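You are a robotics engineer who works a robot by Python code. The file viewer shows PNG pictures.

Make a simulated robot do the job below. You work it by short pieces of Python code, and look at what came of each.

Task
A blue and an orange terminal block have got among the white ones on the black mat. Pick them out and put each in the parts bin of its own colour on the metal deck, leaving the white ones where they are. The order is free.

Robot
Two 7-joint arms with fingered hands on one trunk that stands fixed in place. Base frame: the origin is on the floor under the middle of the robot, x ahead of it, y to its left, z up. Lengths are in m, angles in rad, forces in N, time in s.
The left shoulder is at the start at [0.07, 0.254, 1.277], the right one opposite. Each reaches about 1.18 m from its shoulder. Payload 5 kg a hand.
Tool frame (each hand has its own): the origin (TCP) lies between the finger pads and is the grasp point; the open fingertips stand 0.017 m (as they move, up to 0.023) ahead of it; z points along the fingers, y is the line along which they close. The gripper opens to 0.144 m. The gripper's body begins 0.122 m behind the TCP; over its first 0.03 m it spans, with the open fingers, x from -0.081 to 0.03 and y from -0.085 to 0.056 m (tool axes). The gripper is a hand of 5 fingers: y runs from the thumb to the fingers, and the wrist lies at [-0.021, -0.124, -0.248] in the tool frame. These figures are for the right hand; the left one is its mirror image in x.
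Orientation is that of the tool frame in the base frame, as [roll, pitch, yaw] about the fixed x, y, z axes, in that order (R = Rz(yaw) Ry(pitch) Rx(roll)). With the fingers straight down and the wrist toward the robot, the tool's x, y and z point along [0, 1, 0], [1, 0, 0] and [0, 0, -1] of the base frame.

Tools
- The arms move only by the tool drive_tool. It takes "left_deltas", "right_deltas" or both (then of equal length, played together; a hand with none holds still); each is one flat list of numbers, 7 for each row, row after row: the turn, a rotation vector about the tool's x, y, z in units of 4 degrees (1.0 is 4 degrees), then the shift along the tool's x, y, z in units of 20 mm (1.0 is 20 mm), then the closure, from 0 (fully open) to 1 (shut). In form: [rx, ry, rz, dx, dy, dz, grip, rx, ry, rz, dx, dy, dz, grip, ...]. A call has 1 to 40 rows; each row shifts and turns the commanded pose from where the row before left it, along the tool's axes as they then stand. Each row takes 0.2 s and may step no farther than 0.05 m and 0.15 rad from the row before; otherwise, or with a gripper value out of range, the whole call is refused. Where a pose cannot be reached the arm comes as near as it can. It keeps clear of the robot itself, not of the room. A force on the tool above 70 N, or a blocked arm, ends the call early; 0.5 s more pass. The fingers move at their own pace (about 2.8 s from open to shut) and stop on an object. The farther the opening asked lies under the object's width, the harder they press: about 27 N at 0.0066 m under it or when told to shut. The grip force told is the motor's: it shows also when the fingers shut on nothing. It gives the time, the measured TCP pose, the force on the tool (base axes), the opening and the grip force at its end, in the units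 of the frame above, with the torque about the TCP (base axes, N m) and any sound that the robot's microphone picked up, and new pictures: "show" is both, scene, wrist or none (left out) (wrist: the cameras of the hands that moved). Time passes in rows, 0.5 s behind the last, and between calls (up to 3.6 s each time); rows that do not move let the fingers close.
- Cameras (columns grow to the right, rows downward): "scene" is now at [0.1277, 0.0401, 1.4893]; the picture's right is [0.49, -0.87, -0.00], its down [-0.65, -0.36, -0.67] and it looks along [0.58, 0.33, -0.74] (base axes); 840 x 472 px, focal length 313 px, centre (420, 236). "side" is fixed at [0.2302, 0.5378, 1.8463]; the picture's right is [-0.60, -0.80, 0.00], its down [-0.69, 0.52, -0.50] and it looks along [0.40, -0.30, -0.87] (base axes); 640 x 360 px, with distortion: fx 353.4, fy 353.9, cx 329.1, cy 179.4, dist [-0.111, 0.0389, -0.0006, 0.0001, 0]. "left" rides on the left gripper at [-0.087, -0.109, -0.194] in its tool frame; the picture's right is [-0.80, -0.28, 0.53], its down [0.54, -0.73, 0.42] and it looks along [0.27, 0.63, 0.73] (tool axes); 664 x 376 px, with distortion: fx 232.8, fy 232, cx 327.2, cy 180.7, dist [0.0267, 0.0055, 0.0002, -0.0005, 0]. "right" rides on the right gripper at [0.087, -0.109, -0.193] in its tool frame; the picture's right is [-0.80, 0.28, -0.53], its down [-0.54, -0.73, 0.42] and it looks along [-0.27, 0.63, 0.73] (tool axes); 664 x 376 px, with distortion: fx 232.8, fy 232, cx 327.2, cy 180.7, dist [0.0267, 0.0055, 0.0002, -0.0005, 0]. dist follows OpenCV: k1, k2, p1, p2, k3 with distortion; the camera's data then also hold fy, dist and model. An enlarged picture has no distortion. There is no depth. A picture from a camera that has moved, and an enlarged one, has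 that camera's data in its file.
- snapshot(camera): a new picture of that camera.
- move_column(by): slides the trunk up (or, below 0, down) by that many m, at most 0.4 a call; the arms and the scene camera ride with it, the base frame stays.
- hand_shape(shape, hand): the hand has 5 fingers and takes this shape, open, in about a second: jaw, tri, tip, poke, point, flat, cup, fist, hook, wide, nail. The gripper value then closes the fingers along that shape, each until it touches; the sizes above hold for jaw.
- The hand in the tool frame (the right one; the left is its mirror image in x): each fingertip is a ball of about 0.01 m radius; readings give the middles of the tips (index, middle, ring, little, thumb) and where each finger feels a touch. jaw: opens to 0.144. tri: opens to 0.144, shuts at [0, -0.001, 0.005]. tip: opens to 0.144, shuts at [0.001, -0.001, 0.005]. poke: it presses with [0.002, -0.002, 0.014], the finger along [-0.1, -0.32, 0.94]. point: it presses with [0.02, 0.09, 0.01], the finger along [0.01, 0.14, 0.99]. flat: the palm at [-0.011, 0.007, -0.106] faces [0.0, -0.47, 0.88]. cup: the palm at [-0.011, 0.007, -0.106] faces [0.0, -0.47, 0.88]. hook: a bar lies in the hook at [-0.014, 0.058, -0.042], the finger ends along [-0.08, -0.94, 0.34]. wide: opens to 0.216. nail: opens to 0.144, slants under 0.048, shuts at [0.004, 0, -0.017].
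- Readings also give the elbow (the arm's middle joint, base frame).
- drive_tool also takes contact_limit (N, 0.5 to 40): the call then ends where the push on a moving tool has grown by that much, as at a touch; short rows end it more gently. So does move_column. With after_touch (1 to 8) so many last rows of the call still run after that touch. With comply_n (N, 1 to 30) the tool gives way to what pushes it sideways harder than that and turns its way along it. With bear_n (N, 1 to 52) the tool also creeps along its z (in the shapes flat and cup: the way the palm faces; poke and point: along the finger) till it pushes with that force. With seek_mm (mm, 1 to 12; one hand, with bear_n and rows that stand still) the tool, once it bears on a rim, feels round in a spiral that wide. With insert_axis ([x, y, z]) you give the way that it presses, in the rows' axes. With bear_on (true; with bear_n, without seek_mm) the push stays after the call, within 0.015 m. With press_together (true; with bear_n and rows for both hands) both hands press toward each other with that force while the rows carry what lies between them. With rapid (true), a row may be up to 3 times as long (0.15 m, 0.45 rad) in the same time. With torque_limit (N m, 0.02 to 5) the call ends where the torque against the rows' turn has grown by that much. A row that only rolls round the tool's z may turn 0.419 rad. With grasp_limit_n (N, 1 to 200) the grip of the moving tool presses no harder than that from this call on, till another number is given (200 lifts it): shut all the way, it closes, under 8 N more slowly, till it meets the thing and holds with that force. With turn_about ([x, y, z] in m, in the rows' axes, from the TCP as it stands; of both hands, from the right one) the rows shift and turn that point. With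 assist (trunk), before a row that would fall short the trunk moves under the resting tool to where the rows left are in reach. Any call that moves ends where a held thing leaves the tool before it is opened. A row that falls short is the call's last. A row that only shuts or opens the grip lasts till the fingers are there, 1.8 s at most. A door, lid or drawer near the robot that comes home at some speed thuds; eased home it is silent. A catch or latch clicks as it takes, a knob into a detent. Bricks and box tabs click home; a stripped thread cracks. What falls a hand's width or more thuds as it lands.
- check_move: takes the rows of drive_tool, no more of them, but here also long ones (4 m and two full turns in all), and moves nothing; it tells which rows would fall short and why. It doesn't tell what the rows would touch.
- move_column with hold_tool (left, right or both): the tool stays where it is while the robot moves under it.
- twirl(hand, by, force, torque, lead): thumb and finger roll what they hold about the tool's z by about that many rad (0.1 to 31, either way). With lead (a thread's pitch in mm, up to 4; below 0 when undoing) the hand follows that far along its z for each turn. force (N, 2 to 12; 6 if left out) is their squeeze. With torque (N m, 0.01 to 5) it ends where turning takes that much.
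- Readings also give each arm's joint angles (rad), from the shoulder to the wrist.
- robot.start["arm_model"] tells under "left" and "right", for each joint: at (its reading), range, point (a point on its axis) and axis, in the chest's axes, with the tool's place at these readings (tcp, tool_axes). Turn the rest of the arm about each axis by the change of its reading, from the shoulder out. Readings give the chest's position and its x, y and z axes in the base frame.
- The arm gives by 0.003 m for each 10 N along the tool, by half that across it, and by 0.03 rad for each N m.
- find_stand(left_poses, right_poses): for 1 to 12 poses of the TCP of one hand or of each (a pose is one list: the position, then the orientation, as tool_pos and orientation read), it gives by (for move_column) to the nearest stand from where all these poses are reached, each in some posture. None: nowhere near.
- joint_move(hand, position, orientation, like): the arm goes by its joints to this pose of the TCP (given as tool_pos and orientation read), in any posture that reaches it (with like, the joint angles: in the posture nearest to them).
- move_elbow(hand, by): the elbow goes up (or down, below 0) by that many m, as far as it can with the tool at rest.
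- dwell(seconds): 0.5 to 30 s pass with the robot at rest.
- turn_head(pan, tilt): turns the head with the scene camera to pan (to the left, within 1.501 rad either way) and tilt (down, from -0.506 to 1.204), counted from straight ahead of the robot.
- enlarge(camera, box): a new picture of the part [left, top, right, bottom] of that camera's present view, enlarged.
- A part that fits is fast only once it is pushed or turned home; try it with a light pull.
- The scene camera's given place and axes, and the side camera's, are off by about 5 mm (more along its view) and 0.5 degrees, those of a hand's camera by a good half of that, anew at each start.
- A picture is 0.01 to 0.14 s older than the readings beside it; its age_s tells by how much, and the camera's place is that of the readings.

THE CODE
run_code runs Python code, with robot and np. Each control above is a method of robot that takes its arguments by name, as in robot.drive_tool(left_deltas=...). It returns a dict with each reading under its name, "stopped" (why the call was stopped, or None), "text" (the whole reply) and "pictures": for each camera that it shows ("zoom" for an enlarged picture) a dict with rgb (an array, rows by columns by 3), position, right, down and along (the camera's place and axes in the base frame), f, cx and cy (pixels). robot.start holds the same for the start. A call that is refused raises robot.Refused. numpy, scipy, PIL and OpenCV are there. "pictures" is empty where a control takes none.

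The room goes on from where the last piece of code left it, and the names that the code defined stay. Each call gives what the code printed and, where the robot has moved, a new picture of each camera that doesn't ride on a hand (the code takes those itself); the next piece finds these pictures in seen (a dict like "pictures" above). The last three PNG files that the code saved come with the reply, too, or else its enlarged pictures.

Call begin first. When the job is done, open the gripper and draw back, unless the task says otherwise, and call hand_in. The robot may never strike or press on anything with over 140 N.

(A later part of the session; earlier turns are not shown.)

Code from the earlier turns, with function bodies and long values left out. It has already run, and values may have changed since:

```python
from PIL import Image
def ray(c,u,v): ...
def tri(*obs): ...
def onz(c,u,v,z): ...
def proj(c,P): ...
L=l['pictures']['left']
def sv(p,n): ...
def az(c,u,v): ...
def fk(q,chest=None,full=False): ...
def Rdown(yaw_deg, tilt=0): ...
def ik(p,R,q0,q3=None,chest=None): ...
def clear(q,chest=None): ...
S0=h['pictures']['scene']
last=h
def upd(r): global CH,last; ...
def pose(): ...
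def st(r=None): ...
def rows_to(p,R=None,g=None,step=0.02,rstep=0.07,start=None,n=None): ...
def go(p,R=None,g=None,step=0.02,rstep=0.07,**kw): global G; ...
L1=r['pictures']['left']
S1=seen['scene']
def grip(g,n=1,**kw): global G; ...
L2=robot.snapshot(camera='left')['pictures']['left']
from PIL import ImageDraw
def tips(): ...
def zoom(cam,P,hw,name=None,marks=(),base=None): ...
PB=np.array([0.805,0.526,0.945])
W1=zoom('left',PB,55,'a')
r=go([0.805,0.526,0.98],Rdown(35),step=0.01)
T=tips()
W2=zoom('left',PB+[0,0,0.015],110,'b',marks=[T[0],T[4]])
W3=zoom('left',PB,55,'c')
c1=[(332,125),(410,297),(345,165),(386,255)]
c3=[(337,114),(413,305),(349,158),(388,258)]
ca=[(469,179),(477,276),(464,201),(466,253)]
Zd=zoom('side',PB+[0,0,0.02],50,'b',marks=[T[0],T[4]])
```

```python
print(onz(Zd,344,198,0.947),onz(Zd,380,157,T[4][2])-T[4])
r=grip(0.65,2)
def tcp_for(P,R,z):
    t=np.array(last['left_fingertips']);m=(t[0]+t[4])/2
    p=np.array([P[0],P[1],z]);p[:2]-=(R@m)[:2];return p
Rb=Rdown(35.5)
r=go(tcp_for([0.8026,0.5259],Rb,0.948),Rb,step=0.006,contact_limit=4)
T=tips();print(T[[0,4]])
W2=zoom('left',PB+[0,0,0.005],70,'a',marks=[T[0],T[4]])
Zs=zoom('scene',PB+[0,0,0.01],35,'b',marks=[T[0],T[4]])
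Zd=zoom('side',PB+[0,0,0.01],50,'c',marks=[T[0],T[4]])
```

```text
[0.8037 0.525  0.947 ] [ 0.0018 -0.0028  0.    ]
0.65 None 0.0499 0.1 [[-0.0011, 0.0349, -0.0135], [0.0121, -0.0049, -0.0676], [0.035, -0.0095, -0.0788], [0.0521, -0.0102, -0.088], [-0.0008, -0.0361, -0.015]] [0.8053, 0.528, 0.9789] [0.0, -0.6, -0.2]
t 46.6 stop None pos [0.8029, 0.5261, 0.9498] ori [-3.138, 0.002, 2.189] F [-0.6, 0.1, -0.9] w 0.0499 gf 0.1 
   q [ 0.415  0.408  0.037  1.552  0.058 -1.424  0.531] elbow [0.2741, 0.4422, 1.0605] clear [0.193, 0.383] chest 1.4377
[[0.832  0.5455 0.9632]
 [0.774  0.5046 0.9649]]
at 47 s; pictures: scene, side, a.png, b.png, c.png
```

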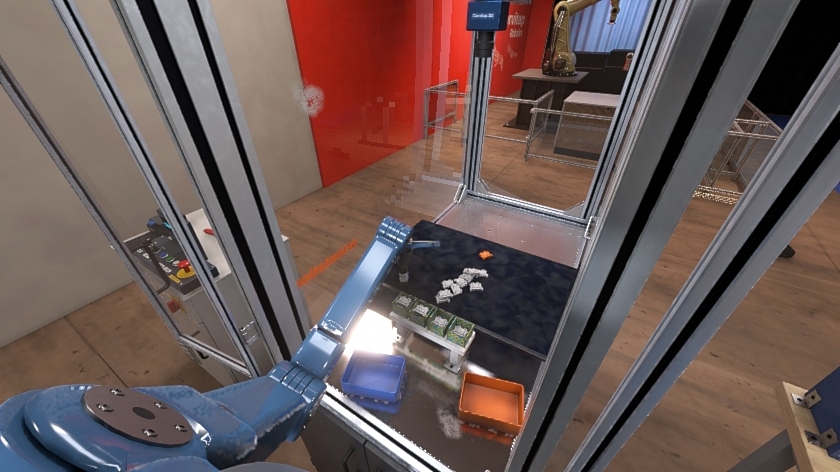

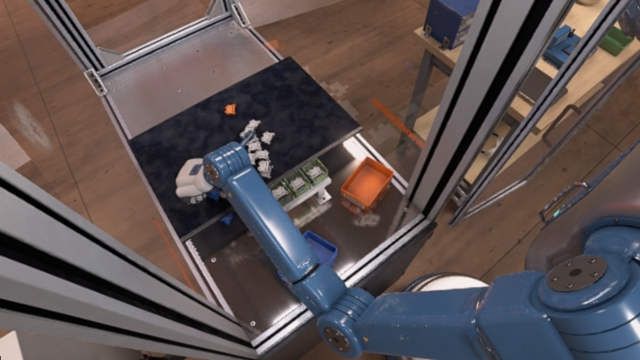

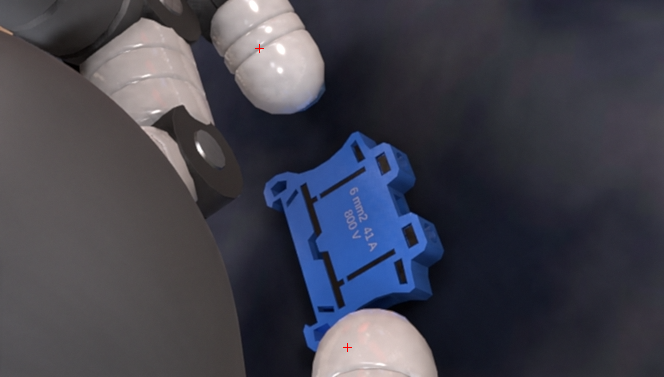

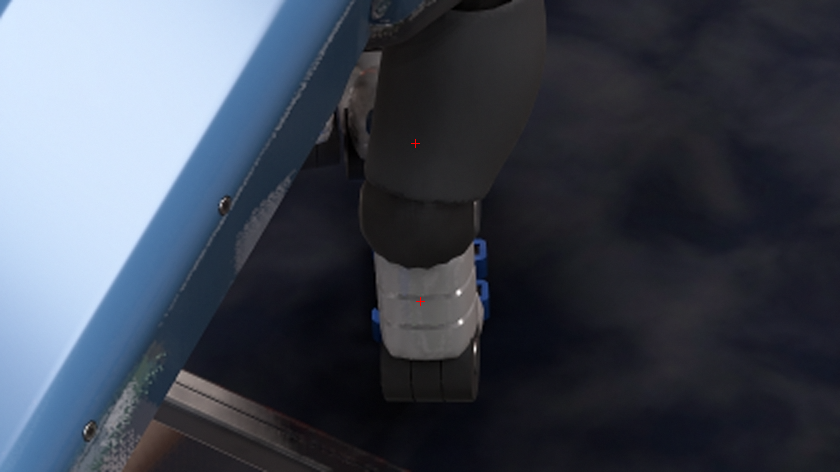

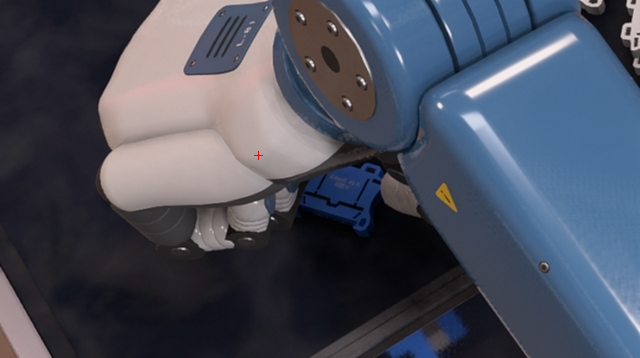

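```python
r=go(tcp_for([0.8022,0.5259],Rb,0.922),Rb,step=0.002,contact_limit=2.5)
print(r['text'])
T=tips();print(T[[0,4]])
W2=zoom('left',PB+[0,0,0.0],70,'a',marks=[T[0],T[4]])
Zd=zoom('side',PB+[0,0,0.01],50,'c',marks=[T[0],T[4]])
```

```text
t 48.8 stop stopped in row 8 (left hand): the force on the tool changed by as much as was asked; the commanded pose now lies on the row's line, as far along as the tool got pos [0.8027, 0.5258, 0.939] ori [-3.14, 0.003, 2.188] F [0.0, 0.1, 1.1] w 0.05 gf 0.0 
   q [ 0.405  0.405  0.037  1.543  0.054 -1.403  0.532] elbow [0.2697, 0.4398, 1.0571] clear [0.194, 0.384] chest 1.4377
time: 48.8
left_tool_pos: [0.8027, 0.5258, 0.939]
left_orientation: [-3.14, 0.003, 2.188]
left_wrist_force: [0.0, 0.1, 1.1]
left_wrist_torque: [0.0, -0.02, 0.01]
left_grip_width: 0.05
left_gripper_force: 0.0
left_shape: nail
left_fingertips: [[-0.0011, 0.0349, -0.0135], [0.0121, -0.0049, -0.0676], [0.035, -0.0095, -0.0788], [0.0521, -0.0102, -0.088], [-0.0008, -0.0361, -0.015]]
left_touch: [[-0.0059, 0.0313, -0.0029], -, -, -, -]
left_joint angles: [0.405, 0.405, 0.037, 1.543, 0.054, -1.403, 0.532]
left_elbow: [0.2697, 0.4398, 1.0571]
right_tool_pos: [0.8106, -0.525, 1.377]
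right_orientation: [-3.139, 0.0, 1.57]
right_wrist_force: [-0.3, -0.2, 0.8]
right_wrist_torque: [-0.04, -0.02, -0.03]
right_grip_width: 0.1439
right_gripper_force: 0.1
right_shape: jaw
right_fingertips: [[0.0094, 0.0809, 0.0047], [-0.0152, 0.0822, 0.0056], [-0.0395, 0.0831, 0.0002], [-0.0615, 0.0795, -0.0263], [-0.0007, -0.0831, 0.0028]]
right_joint angles: [1.129, 0.869, -0.372, 1.524, 0.941, -1.73, 0.202]
right_elbow: [0.3658, -0.6029, 1.3347]
left joints allow a turn about the tool's z of: [2.269, -2.094]
trunk travel left (down, up): [-0.535, 0.405]
chest position: [0.0085, -0.0014, 1.4377]
chest axes: [[1.0, 0.0, -0.0057], [0.0, 1.0, 0.0006], [0.0057, -0.0006, 1.0]]
head pan, tilt: [0.548, 0.599]
stopped in row 8 (left hand): the force on the tool changed by as much as was asked; the commanded pose now lies on the row's line, as far along as the tool got
[[0.8318 0.5451 0.9524]
 [0.7737 0.5043 0.9541]]
at 49 s; pictures: scene, side, a.png, c.png
```

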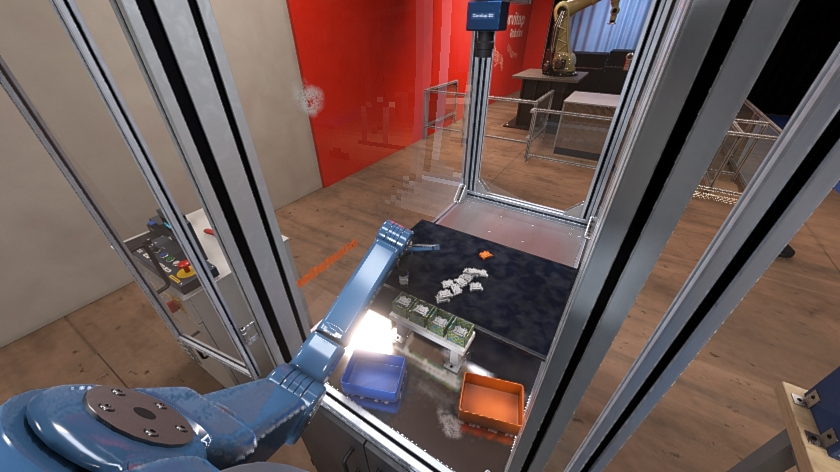

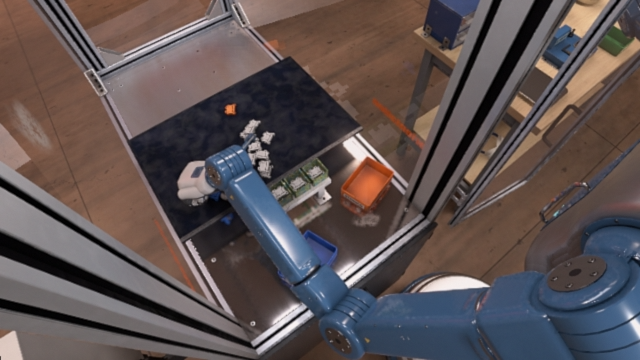

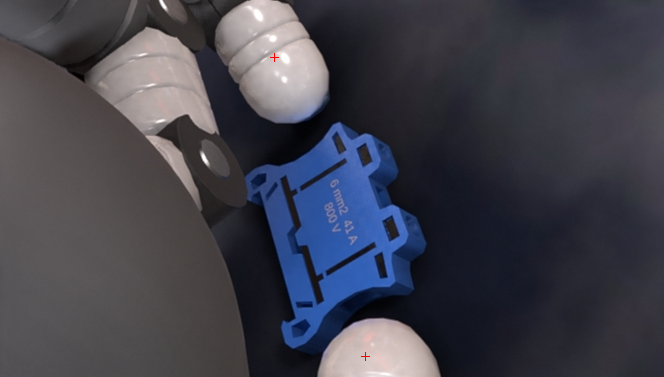

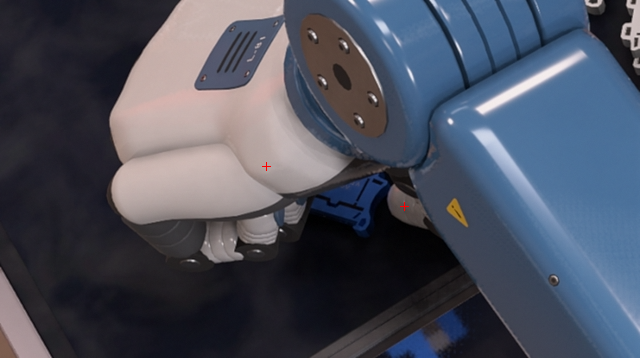

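```python
r=grip(0.69,2)
r=grip(0.69,5,bear_n=3);print([l for l in r['text'].split('\n') if 'touch' in l or 'mean' in l])
W2=zoom('left',PB+[0,0,0.0],70,'a')
r=grip(1.0,8,bear_n=3,grasp_limit_n=6);print([l for l in r['text'].split('\n') if 'touch' in l or 'mean' in l])
W2=zoom('left',PB+[0,0,0.0],70,'b')
```

```text
0.69 None 0.0416 0.1 [[-0.002, 0.0312, -0.0169], [0.0121, -0.0049, -0.0676], [0.0349, -0.0102, -0.0773], [0.0522, -0.0109, -0.0873], [-0.002, -0.034, -0.0174]] [0.8026, 0.5259, 0.9387] [-0.2, -0.3, 0.5]
0.69 None 0.0437 0.1 [[-0.0015, 0.0318, -0.0163], [0.0121, -0.0049, -0.0676], [0.0349, -0.0102, -0.0773], [0.0522, -0.0109, -0.0873], [-0.002, -0.034, -0.0174]] [0.8025, 0.5239, 0.936] [-0.8, 0.4, 2.0]
['left_mean force: [-0.05, 0.03, 1.13]', 'left_touch: [[-0.0069, 0.0272, -0.0065], -, -, -, -]', 'right_mean force: [0.01, -0.01, -0.22]']
1.0 None 0.0303 4.8 [[-0.0035, 0.0233, -0.0169], [0.0121, -0.0048, -0.0782], [0.0355, -0.0086, -0.0892], [0.0526, -0.0079, -0.0972], [-0.0027, -0.0274, -0.0183]] [0.8026, 0.5239, 0.9357] [-0.5, -0.5, 2.7]
['left_mean force: [0.21, 0.42, 2.98]', 'left_touch: [[-0.0045, 0.0173, -0.0123], -, -, -, [-0.0028, -0.0196, -0.0132]]', 'right_mean force: [0.07, -0.02, 0.01]']
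at 54 s; pictures: scene, side, a.png, b.png
```

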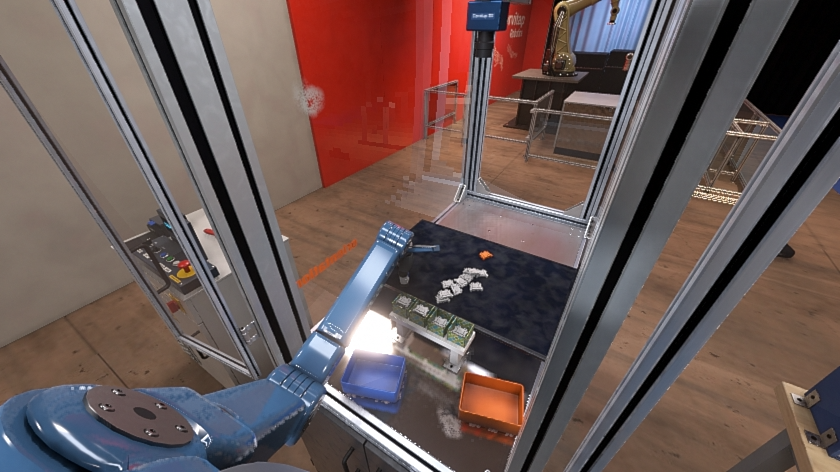

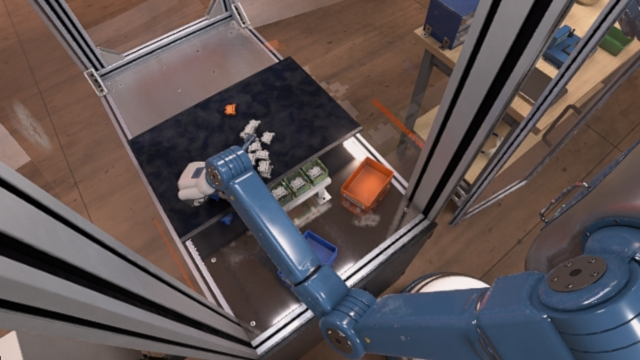

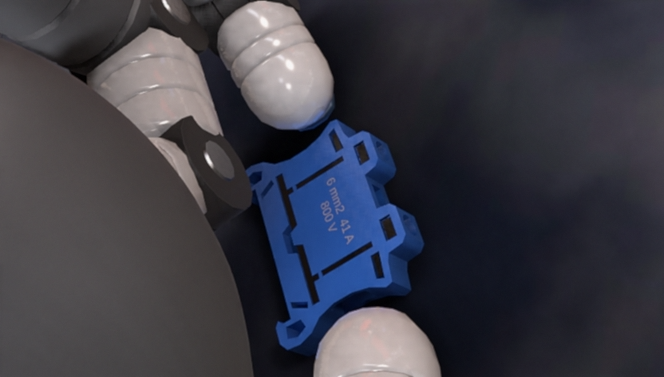

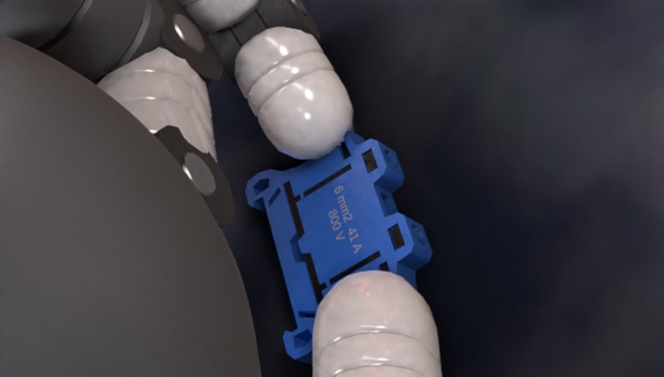

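```python
def touch(r): print([l for l in r['text'].split('\n') if 'touch' in l or 'sound' in l or 'heard' in l])
p,R=pose()
r=go(p+[0,0,0.03],Rb,step=0.005);touch(r)
p,R=pose()
W2=zoom('left',p+[0,0,0.01],70,'a')
Zd=zoom('side',p,50,'c')
```

```text
t 55.7 stop None pos [0.8014, 0.5263, 0.964] ori [3.137, 0.003, 2.188] F [-0.2, 0.0, -0.6] w 0.0284 gf 6.0 
   q [ 0.419  0.412  0.04   1.576  0.058 -1.447  0.525] elbow [0.2765, 0.442, 1.061] clear [0.191, 0.384] chest 1.4365
['left_touch: [[-0.0007, 0.0158, -0.0108], -, -, -, [0.0008, -0.0194, -0.0081]]']
at 56 s; pictures: scene, side, a.png, c.png
```

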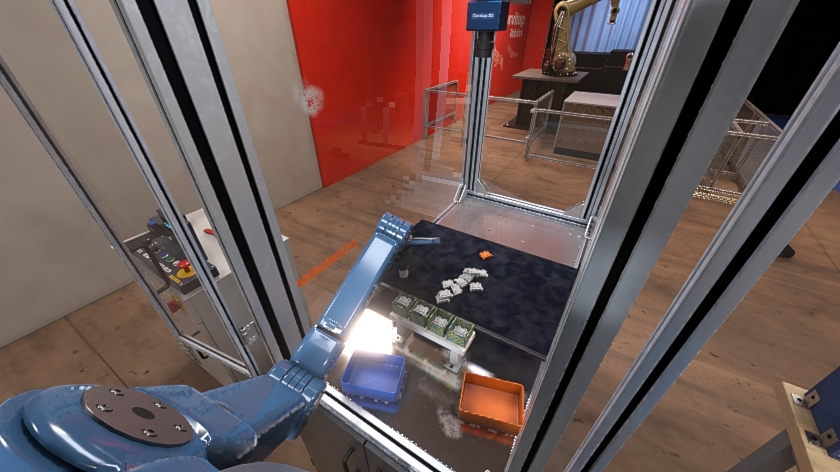

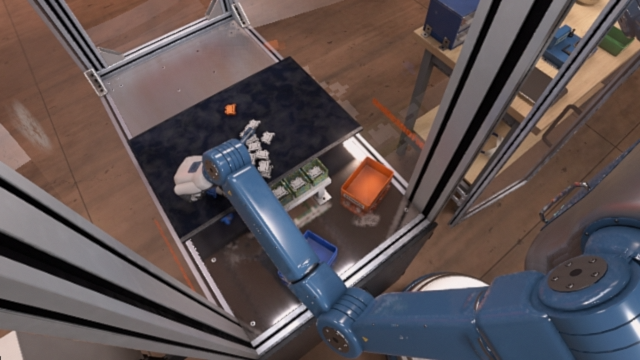

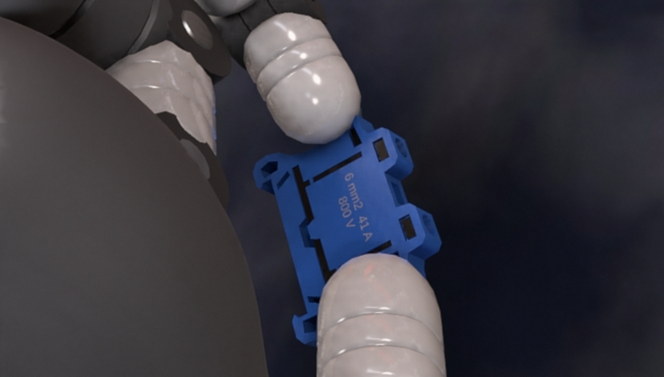

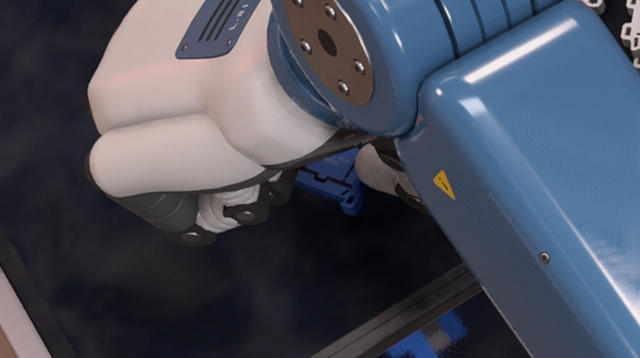

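```python
r=upd(robot.dwell(seconds=3));st();touch(r);print(r['left_fingertips'])
p,R=pose()
W2=zoom('left',p+[0,0,0.01],70,'a')
```

```text
t 58.7 stop None pos [0.8016, 0.5262, 0.9639] ori [3.139, 0.003, 2.188] F [0.5, -0.3, 0.2] w 0.0284 gf 5.8 
   q [ 0.421  0.412  0.04   1.576  0.058 -1.447  0.525] elbow [0.2765, 0.442, 1.061] clear [0.191, 0.384] chest 1.4365
['left_touch: [[-0.0012, 0.0158, -0.0109], -, -, -, [0.0006, -0.0191, -0.007]]']
[[-0.0038, 0.0234, -0.0171], [0.0114, -0.0029, -0.0824], [0.0363, -0.0058, -0.0929], [0.0531, -0.0078, -0.0998], [-0.0029, -0.0263, -0.0177]]
at 59 s; pictures: scene, side, a.png
```

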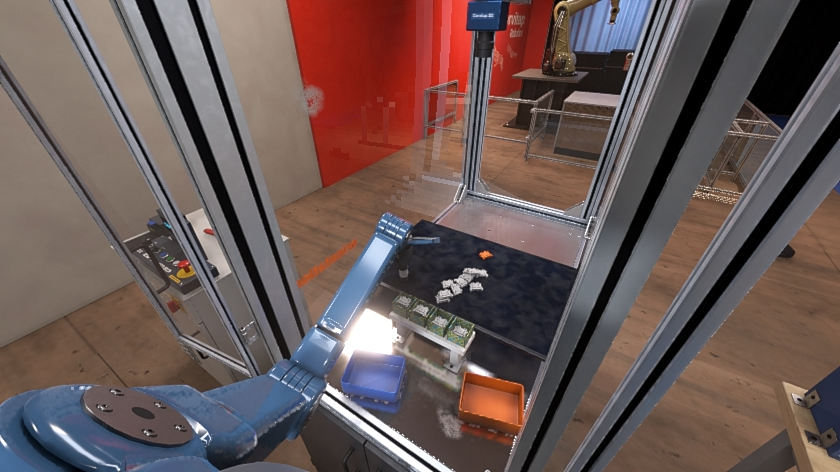

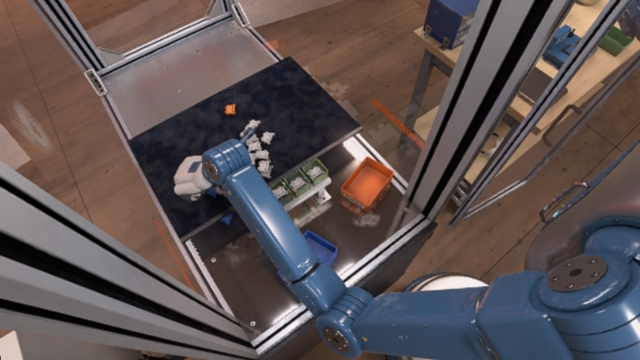

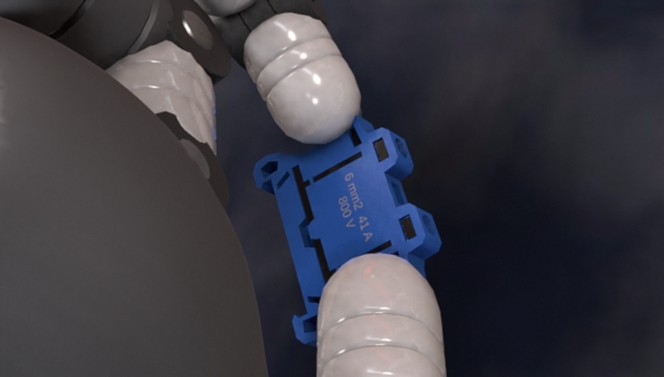

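```python
Lc=robot.snapshot(camera='left')['pictures']['left'];sv(Lc,'l')
Wk=zoom('left',p+[0,0,0.03],150,'a')
qn=np.array(last['left_joint angles'])
for yaw in (-69,-45,21,80,111):
    print('yaw',yaw)
    for q3 in (-0.3,0,0.2,0.4,0.6):
        q,e=ik(np.array([0.491,0.411,0.85]),Rdown(yaw),qn,q3)
        print(q3,q.round(2),round(e,4),fk(q,full=True)[[3,5]].round(2).tolist(),clear(q))
print('deck', tri((S0,488,435),(robot.start['pictures']['side'],406,210)))
```

```text
yaw -69
-0.3 [-0.14  1.14 -0.3   1.87  1.58 -0.91 -1.06] 0.0 [[0.08, 0.67, 1.23], [0.47, 0.53, 1.1]] [0.08, 0.381]
0 [-0.22  0.85  0.    1.87  1.39 -1.21 -1.09] 0.0 [[0.04, 0.61, 1.13], [0.47, 0.53, 1.1]] [0.1, 0.381]
0.2 [-0.18  0.58  0.2   1.87  1.21 -1.5  -1.17] 0.0 [[0.04, 0.52, 1.05], [0.47, 0.53, 1.1]] [0.12, 0.381]
0.4 [-0.09  0.3   0.4   1.87  0.99 -1.78 -1.31] 0.0 [[0.07, 0.41, 0.99], [0.47, 0.53, 1.1]] [0.12, 0.381]
0.6 [ 0.04  0.08  0.59  1.87  0.75 -1.99 -1.5 ] 0.0005 [[0.12, 0.31, 0.97], [0.47, 0.53, 1.1]] [0.12, 0.381]
yaw -45
-0.3 [-0.27  1.23 -0.3   1.99  1.27 -0.6  -0.43] 0.0 [[0.06, 0.69, 1.27], [0.42, 0.51, 1.1]] [0.107, 0.381]
0 [-0.36  0.93  0.    1.99  1.2  -0.9  -0.58] 0.0 [[0.01, 0.63, 1.16], [0.42, 0.51, 1.1]] [0.124, 0.381]
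0.2 [-0.32  0.62  0.2   1.99  1.08 -1.21 -0.75] 0.0 [[-0.01, 0.53, 1.07], [0.42, 0.51, 1.1]] [0.138, 0.381]
0.4 [-0.21  0.3   0.4   1.99  0.91 -1.52 -0.95] 0.0 [[0.01, 0.4, 1.0], [0.42, 0.51, 1.1]] [0.141, 0.381]
0.6 [-0.06  0.03  0.6   1.99  0.71 -1.75 -1.17] 0.0 [[0.07, 0.29, 0.97], [0.42, 0.51, 1.1]] [0.141, 0.381]
yaw 21
-0.3 [-0.31  0.98 -0.3   2.21  0.13 -1.17  1.21] 0.0 [[0.02, 0.64, 1.17], [0.37, 0.39, 1.1]] [0.223, 0.357]
0 [-0.4   0.59  0.    2.21  0.12 -1.23  0.75] 0.0 [[-0.05, 0.51, 1.07], [0.37, 0.39, 1.1]] [0.244, 0.357]
0.2 [-0.36  0.23  0.2   2.21  0.08 -1.27  0.35] 0.0 [[-0.05, 0.37, 1.0], [0.37, 0.39, 1.1]] [0.244, 0.357]
0.4 [-0.26 -0.1   0.4   2.21  0.04 -1.29 -0.04] 0.0 [[-0.01, 0.22, 0.98], [0.37, 0.39, 1.1]] [0.244, 0.336]
0.6 [-0.12 -0.35  0.6   2.21 -0.   -1.3  -0.35] 0.0 [[0.05, 0.11, 0.99], [0.37, 0.39, 1.1]] [0.244, 0.281]
yaw 80
-0.3 [-0.09  0.55 -0.3   2.11 -0.15 -1.96  1.71] 0.0 [[0.07, 0.49, 1.03], [0.45, 0.29, 1.1]] [0.244, 0.262]
0 [-0.16  0.14  0.    2.11 -0.51 -1.81  1.27] 0.0 [[0.03, 0.32, 0.97], [0.45, 0.29, 1.1]] [0.244, 0.262]
0.2 [-0.13 -0.16  0.2   2.11 -0.71 -1.62  1.  ] 0.0 [[0.05, 0.19, 0.97], [0.45, 0.29, 1.1]] [0.244, 0.237]
0.4 [-0.06 -0.38  0.37  2.11 -0.83 -1.45  0.82] 0.001 [[0.08, 0.09, 1.0], [0.45, 0.29, 1.1]] [0.243, 0.198]
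0.6 [-0.05 -0.38  0.4   2.1  -0.81 -1.45  0.8 ] 0.0074 [[0.08, 0.09, 1.0], [0.45, 0.3, 1.1]] [0.238, 0.201]
yaw 111
-0.3 [-0.04 -0.02  0.07  1.97 -0.74 -1.99  1.57] 0.0165 [[0.09, 0.25, 0.97], [0.51, 0.28, 1.09]] [0.247, 0.237]
0 [-0.01 -0.07  0.12  1.97 -0.77 -1.99  1.51] 0.0052 [[0.1, 0.23, 0.97], [0.51, 0.28, 1.1]] [0.245, 0.234]
0.2 [ 0.01 -0.16  0.2   1.97 -0.86 -1.92  1.42] 0.0 [[0.11, 0.18, 0.97], [0.52, 0.29, 1.1]] [0.244, 0.216]
0.4 [ 0.08 -0.38  0.39  1.96 -1.05 -1.72  1.27] 0.0003 [[0.14, 0.09, 1.0], [0.52, 0.29, 1.1]] [0.244, 0.163]
0.6 [ 0.1  -0.38  0.41  1.96 -1.04 -1.72  1.26] 0.0066 [[0.15, 0.09, 1.0], [0.52, 0.3, 1.1]] [0.239, 0.164]
deck (array([0.4534, 0.0637, 0.8363]), [0.0018, 0.0018])
at 59 s; pictures: l.png, a.png
```

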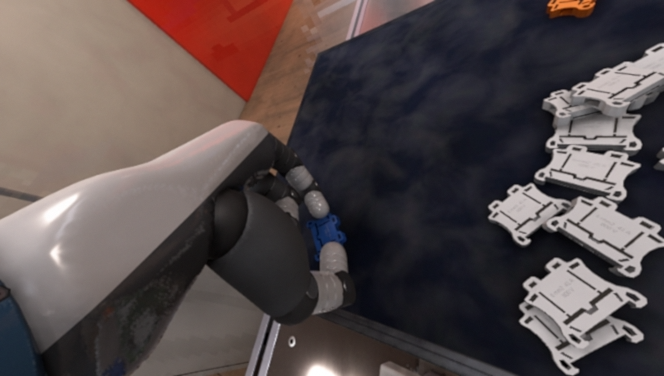

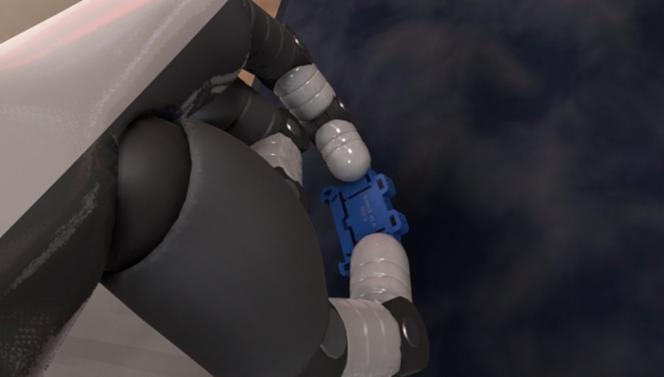

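```python
p,R=pose()
def intool(c,u,v,x):
    o,d=ray(c,u,v);o=R.T@(o-p);d=R.T@d;return (o+d*(x-o[0])/d[0]).round(3)
for nm,uv,x in [('thumb DIP disc',(411,330),-0.012),('thumb outer',(420,376),-0.012),('thumb tip',(380,262),-0.003),('idx tip',(348,160),-0.003),('idx DIP',(340,107),-0.010),('idx PIP',(290,50),-0.008)]:
    print(nm,intool(Wk,*uv,x))
for nm,uv,x in [('thumb DIP',(348,288),-0.012),('thumb DIP out',(350,305),-0.012),('thumb PIP',(300,322),-0.015),('idx PIP',(285,150),-0.01)]:
    print(nm,intool(Lc,*uv,x))
r=go([0.8016,0.526,1.04],Rb,step=0.008);touch(r)
r=go([0.70,0.50,1.04],Rdown(15),step=0.008,rstep=0.04);touch(r)
if r['left_grip_width']>0.02:
    r=go([0.58,0.45,1.03],Rdown(-15),step=0.008,rstep=0.04,show='wrist');touch(r);sv(r['pictures']['left'],'l')
```

```text
thumb DIP disc [-0.012 -0.062 -0.026]
thumb outer [-0.012 -0.076 -0.03 ]
thumb tip [-0.003 -0.03  -0.013]
idx tip [-0.003  0.021 -0.012]
idx DIP [-0.01   0.046 -0.017]
idx PIP [-0.008  0.068 -0.046]
thumb DIP [-0.012 -0.063 -0.026]
thumb DIP out [-0.012 -0.075 -0.032]
thumb PIP [-0.015 -0.086 -0.094]
idx PIP [-0.01  0.07 -0.06]
t 61.2 stop None pos [0.8018, 0.5242, 1.0396] ori [3.137, 0.003, 2.188] F [0.1, 0.2, 0.3] w 0.0278 gf 5.5 
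   q [ 0.494  0.431  0.047  1.648  0.077 -1.587  0.497] elbow [0.3026, 0.4523, 1.081] clear [0.188, 0.38] chest 1.4374
['left_touch: [[-0.0012, 0.0168, -0.0109], -, -, -, [0.0009, -0.0192, -0.0071]]']
t 64.4 stop None pos [0.7004, 0.5023, 1.042] ori [-3.141, -0.005, 1.836] F [-1.0, 1.0, 0.4] w 0.0278 gf 6.4 
   q [ 0.257  0.513  0.166  1.934  0.377 -1.595  0.25 ] elbow [0.2059, 0.4895, 1.0545] clear [0.158, 0.389] chest 1.4374
['left_touch: [[-0.0018, 0.0172, -0.01], -, -, -, [0.0021, -0.0199, -0.0069]]']
t 68.3 stop None pos [0.5797, 0.4492, 1.0285] ori [-3.135, 0.004, 1.308] F [-0.3, -0.9, 0.4] w 0.0278 gf 6.6 
   q [-0.03   0.59   0.309  2.152  0.808 -1.545 -0.117] elbow [0.0948, 0.5213, 1.0525] clear [0.143, 0.389] chest 1.4366
['left_touch: [[-0.0002, 0.0168, -0.0101], -, -, -, [0.0017, -0.0185, -0.0066]]']
at 68 s; pictures: scene, side, l.png
```

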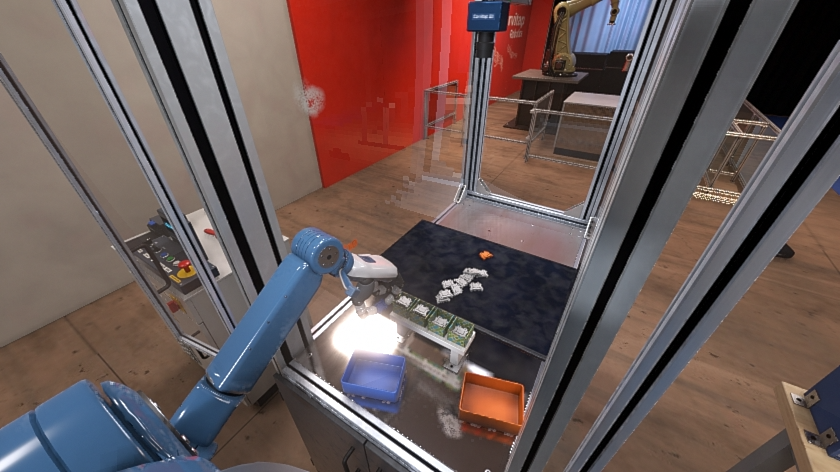

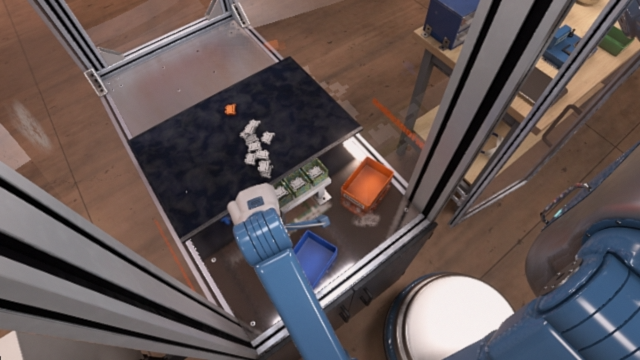

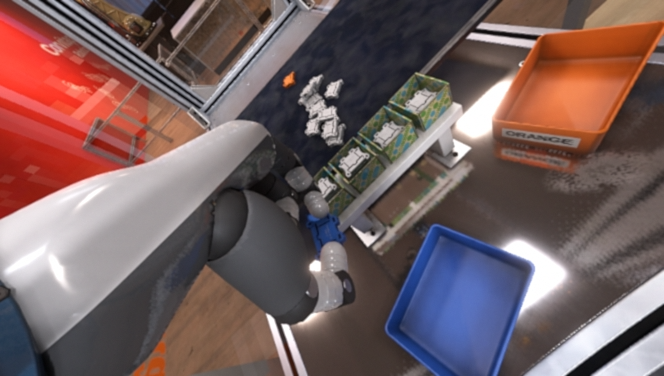

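```python
L3=r['pictures']['left']
print(tri((L3,435,225),(L1,403,231),(S1,391,318)),tri((L3,536,263),(L1,459,277),(S1,384,352)),tri((L3,384,329),(L,443,247),(S1,332,313)),sep='\n')
r=go([0.50,0.41,0.99],Rdown(-42),step=0.008,rstep=0.04,show='wrist');touch(r);L4=r['pictures']['left'];sv(L4,'l')
h=upd(robot.turn_head(pan=0.7,tilt=0.85))
Zs=zoom('scene',[0.49,0.41,0.92],100,'b')
```

```text
(array([0.5602, 0.3629, 0.9005]), [0.0041, 0.0018, 0.0058])
(array([0.4672, 0.3252, 0.9029]), [0.0043, 0.0058, 0.0092])
(array([0.5083, 0.4993, 0.9031]), [0.001, 0.0011, 0.0014])
t 71.3 stop None pos [0.5, 0.4095, 0.9889] ori [3.138, -0.002, 0.841] F [-1.7, 0.0, -0.5] w 0.0278 gf 5.8 
   q [-0.222  0.616  0.353  2.197  1.098 -1.487 -0.538] elbow [0.0203, 0.5343, 1.0642] clear [0.143, 0.379] chest 1.4387
['left_touch: [[-0.0001, 0.0171, -0.0102], -, -, -, [0.0022, -0.0185, -0.0073]]']
at 72 s; pictures: scene, side, l.png, b.png
```

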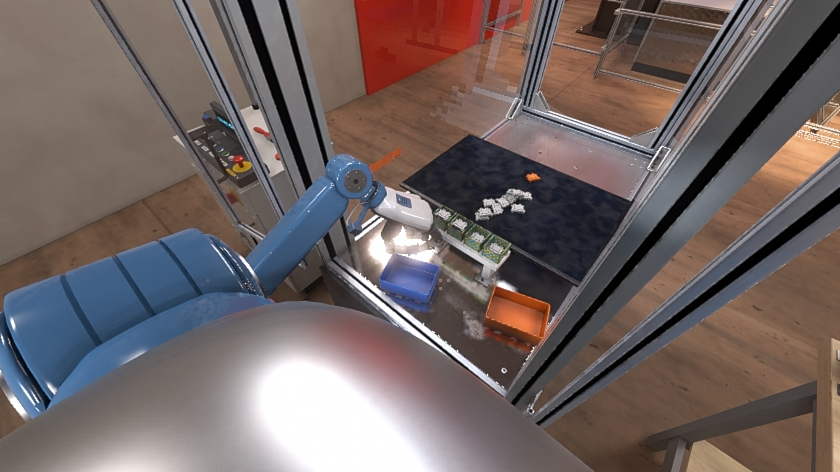

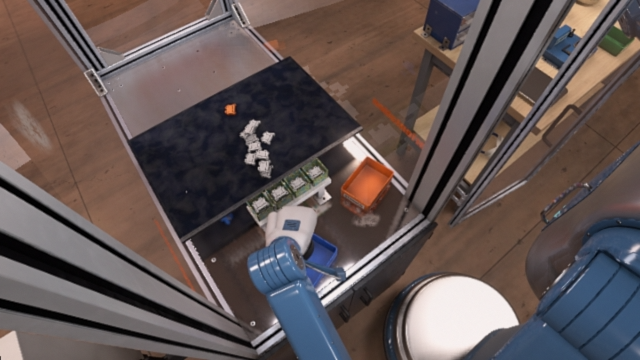

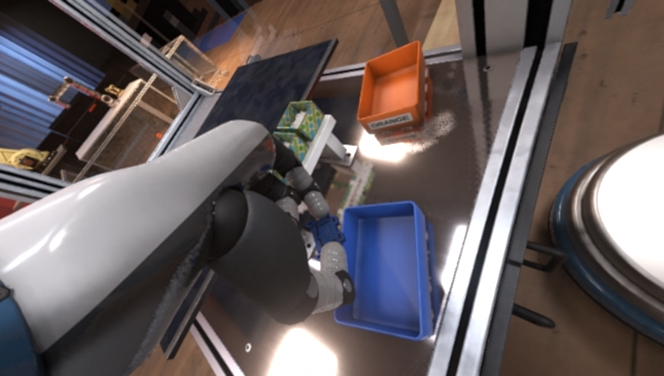

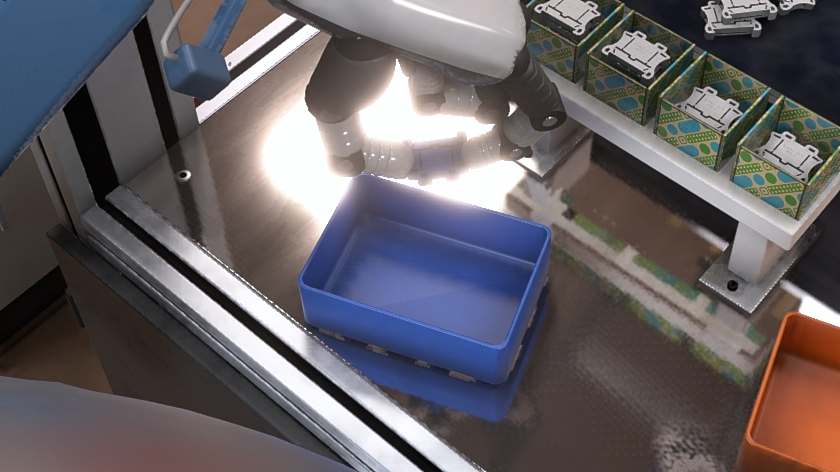

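```python
C=[tri((Zs,*a),(L4,*b)) for a,b in zip([(357,173),(553,226),(503,349),(298,281)],[(335,322),(344,208),(416,200),(425,339)])]
for c in C:print(c)
CB=np.mean([c[0] for c in C],0);print(CB)
for z in (0.895,):
    print(np.mean([onz(Zs,*a,z) for a in [(357,173),(553,226),(503,349),(298,281)]],0),np.mean([onz(L4,*a,z) for a in [(335,322),(344,208),(416,200),(425,339)]],0))
Rq=Rdown(-44)
tgt=np.array([0.491,0.412,0.90])+Rq[:,1]*0.006
r=go([tgt[0],tgt[1],0.94],Rq,step=0.008)
r=go(tgt,Rq,step=0.004,contact_limit=3,show='wrist');touch(r);L5=r['pictures']['left'];sv(L5,'l')
Zs=zoom('scene',[0.49,0.41,0.90],70,'b')
Zd=zoom('side',[0.49,0.41,0.90],80,'c')
```

```text
(array([0.5259, 0.5122, 0.8684]), [0.0028, 0.0028])
(array([0.5754, 0.3641, 0.8805]), [0.0023, 0.0023])
(array([0.4703, 0.3258, 0.8889]), [0.0027, 0.0027])
(array([0.4157, 0.4628, 0.9001]), [0.0042, 0.0042])
[0.4968 0.4162 0.8845]
[0.4941 0.4109 0.895 ] [0.4875 0.4161 0.895 ]
t 74.3 stop None pos [0.4944, 0.4078, 0.9414] ori [-3.137, -0.001, 0.803] F [-0.3, -0.4, -0.6] w 0.0278 gf 6.2 
   q [-0.262  0.595  0.312  2.135  1.08  -1.419 -0.634] elbow [0.0055, 0.5231, 1.0635] clear [0.144, 0.377] chest 1.4387
t 77.0 stop None pos [0.4967, 0.4089, 0.8996] ori [3.137, 0.0, 0.804] F [0.3, -0.2, 1.0] w 0.0278 gf 6.0 
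   q [-0.281  0.559  0.288  2.073  1.056 -1.36  -0.703] elbow [-0.0053, 0.5104, 1.0541] clear [0.144, 0.378] chest 1.4384
['left_touch: [[0.0001, 0.0174, -0.0096], -, -, -, [0.0018, -0.019, -0.0071]]']
at 77 s; pictures: scene, side, l.png, b.png, c.png
```

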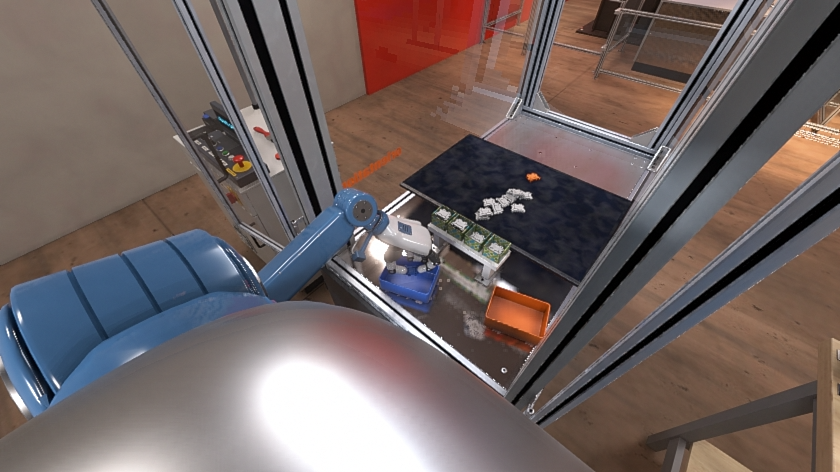

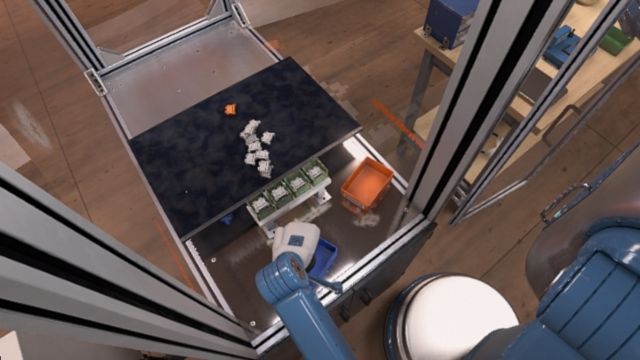

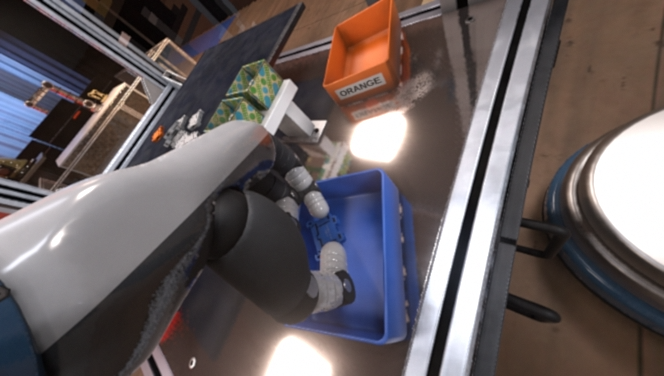

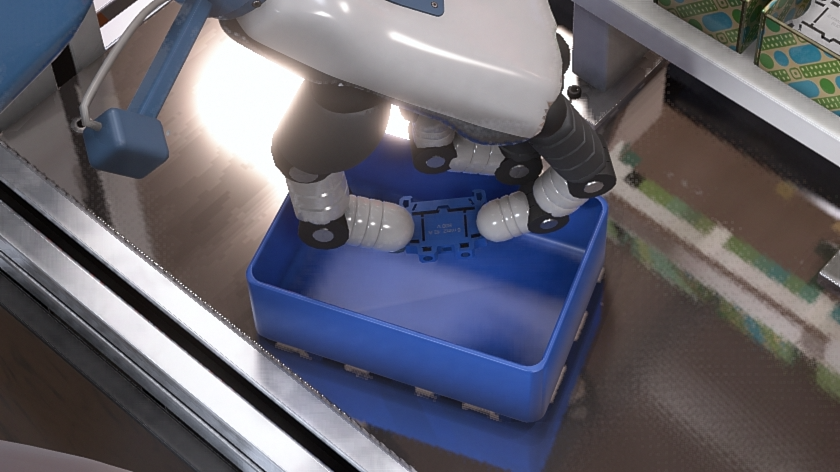

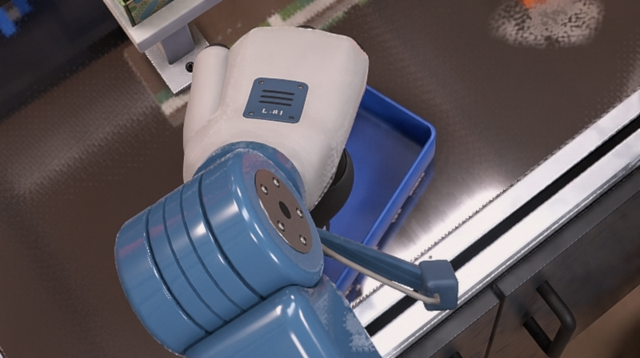

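```python
tgt=np.array([0.490,0.412,0.862])+Rq[:,1]*0.001
r=go(tgt,Rq,step=0.003,contact_limit=2,show='wrist');touch(r);L5=r['pictures']['left'];sv(L5,'l')
Zs=zoom('scene',[0.49,0.41,0.89],60,'b')
```

```text
t 79.9 stop None pos [0.4902, 0.411, 0.8618] ori [-3.137, 0.002, 0.793] F [0.0, -0.9, -1.2] w 0.0278 gf 5.9 
   q [-0.3    0.539  0.267  2.019  1.04  -1.312 -0.768] elbow [-0.0132, 0.504, 1.0478] clear [0.142, 0.381] chest 1.4369
['left_touch: [[-0.0001, 0.0172, -0.0098], -, -, -, [0.0018, -0.0188, -0.0075]]']
at 80 s; pictures: scene, side, l.png, b.png
```

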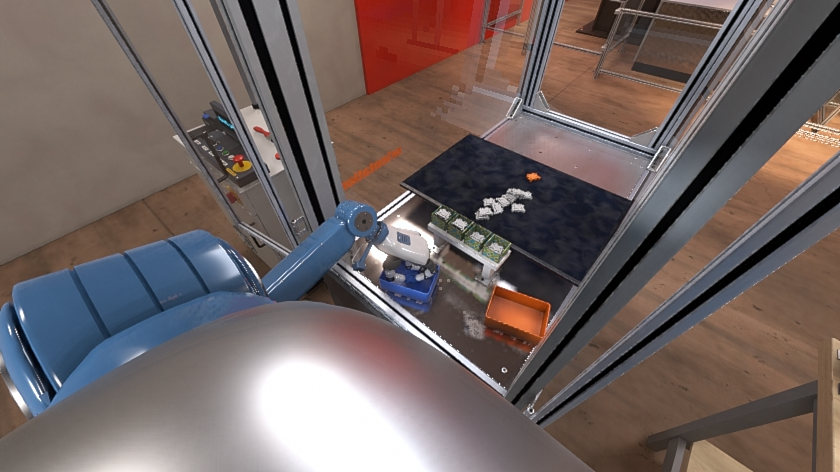

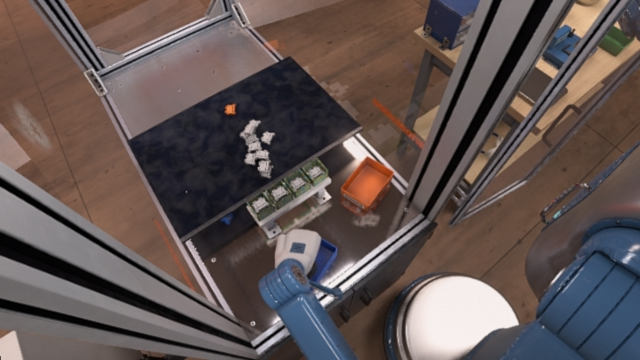

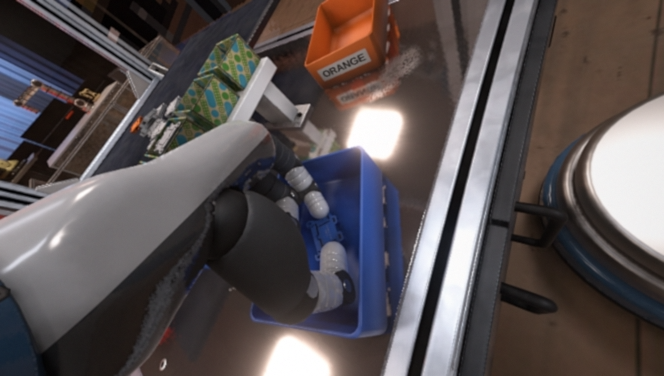

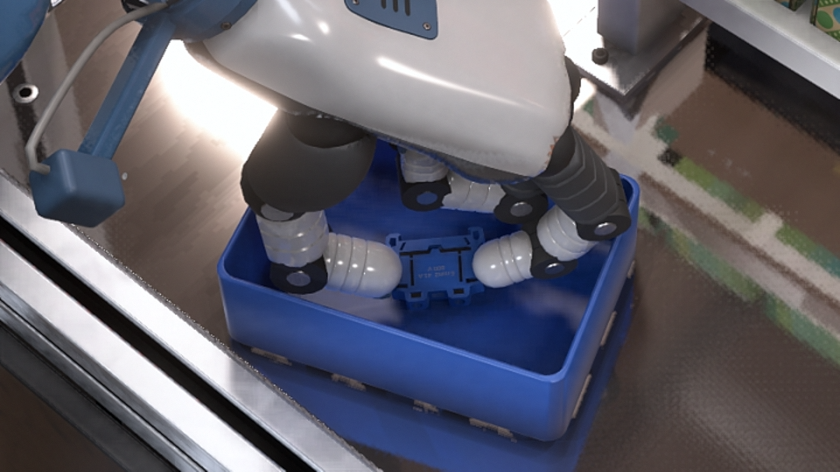

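```python
tgt=np.array([0.490,0.412,0.846])+Rq[:,1]*0.001
r=go(tgt,Rq,step=0.002,contact_limit=2,show='wrist');touch(r);L5=r['pictures']['left'];sv(L5,'l')
Zs=zoom('scene',[0.49,0.41,0.89],60,'b')
```

```text
t 81.1 stop stopped in row 3 (left hand): the force on the tool changed by as much as was asked; the commanded pose now lies on the row's line, as far along as the tool got pos [0.4908, 0.411, 0.86] ori [-3.138, -0.004, 0.795] F [-0.2, -0.6, 0.7] w 0.0278 gf 6.2 
   q [-0.304  0.538  0.265  2.019  1.037 -1.304 -0.771] elbow [-0.0184, 0.5012, 1.0495] clear [0.143, 0.38] chest 1.4369
['left_touch: [[-0.0003, 0.0172, -0.0098], -, [0.0454, 0.0261, -0.0403], -, [0.0022, -0.0192, -0.0066]]']
at 81 s; pictures: scene, side, l.png, b.png
```

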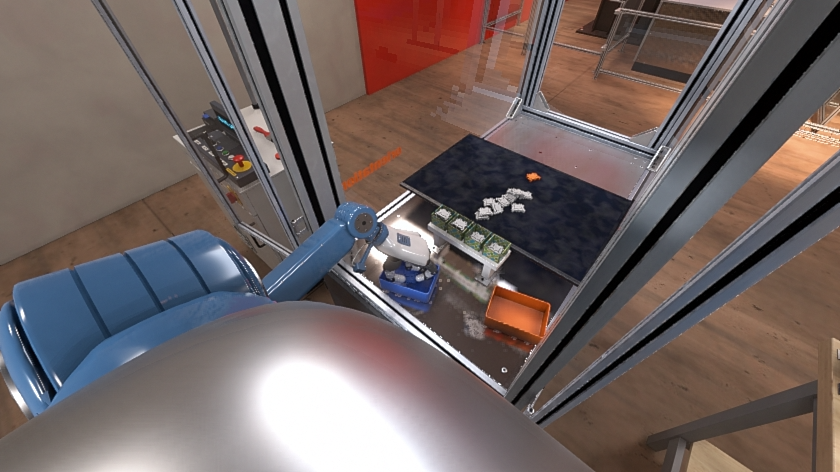

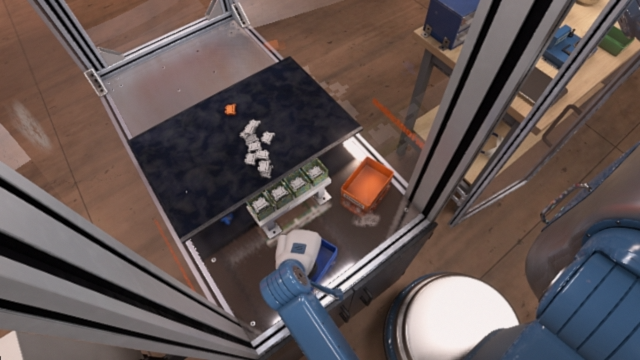

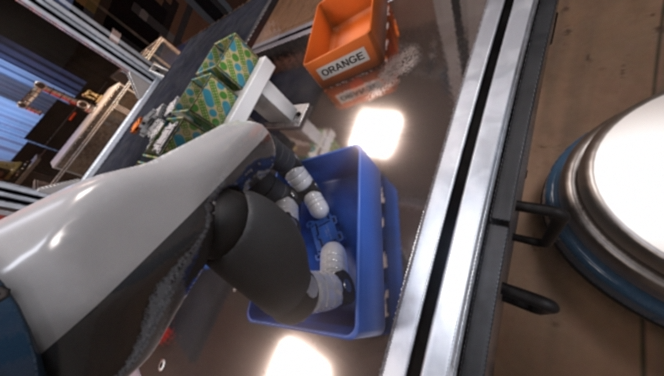

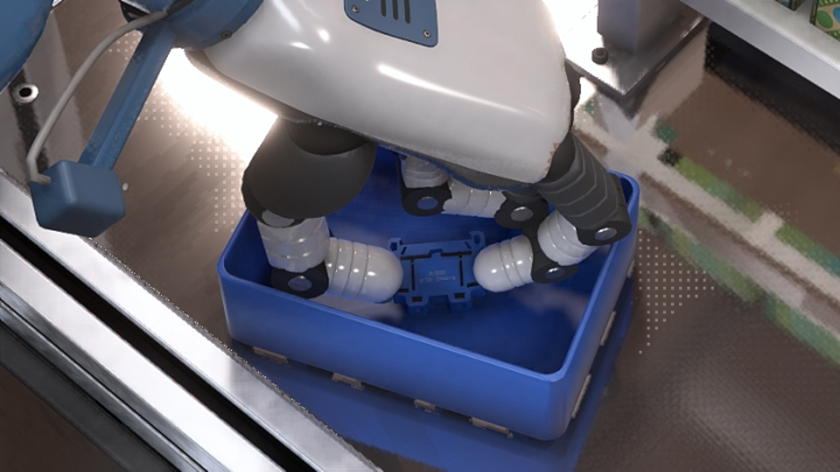

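```python
p,R=pose()
r=go(p+[0,0,0.005],Rq,step=0.003);touch(r)
r=grip(0.70,3);touch(r)
Zs=zoom('scene',[0.49,0.41,0.89],60,'a')
p,R=pose()
r=go(p+[0,0,0.07],Rq,step=0.006);touch(r)
Zs=zoom('scene',[0.49,0.41,0.89],60,'b')
L5=robot.snapshot(camera='left')['pictures']['left'];sv(L5,'l')
```

```text
t 81.9 stop None pos [0.4901, 0.411, 0.8655] ori [3.137, 0.0, 0.806] F [0.2, -0.1, 0.2] w 0.0278 gf 6.0 
   q [-0.307  0.536  0.276  2.028  1.04  -1.307 -0.759] elbow [-0.0168, 0.5013, 1.051] clear [0.142, 0.381] chest 1.4369
['left_touch: [[0.0004, 0.017, -0.0098], -, -, -, [0.0018, -0.0191, -0.0067]]']
0.7 None 0.0415 0.1 [[-0.0021, 0.0325, -0.0165], [0.0122, -0.0051, -0.0666], [0.0358, -0.0094, -0.079], [0.051, -0.0108, -0.0882], [-0.002, -0.0331, -0.0168]] [0.4901, 0.4109, 0.8651] [-0.3, -0.4, 0.5]
[]
t 86.4 stop None pos [0.4917, 0.4104, 0.935] ori [3.138, 0.0, 0.806] F [0.0, -0.2, 0.5] w 0.0415 gf 0.0 
   q [-0.283  0.59   0.326  2.133  1.089 -1.403 -0.649] elbow [-0.0045, 0.5217, 1.0617] clear [0.14, 0.381] chest 1.4369
[]
at 86 s; pictures: scene, side, a.png, b.png, l.png
```

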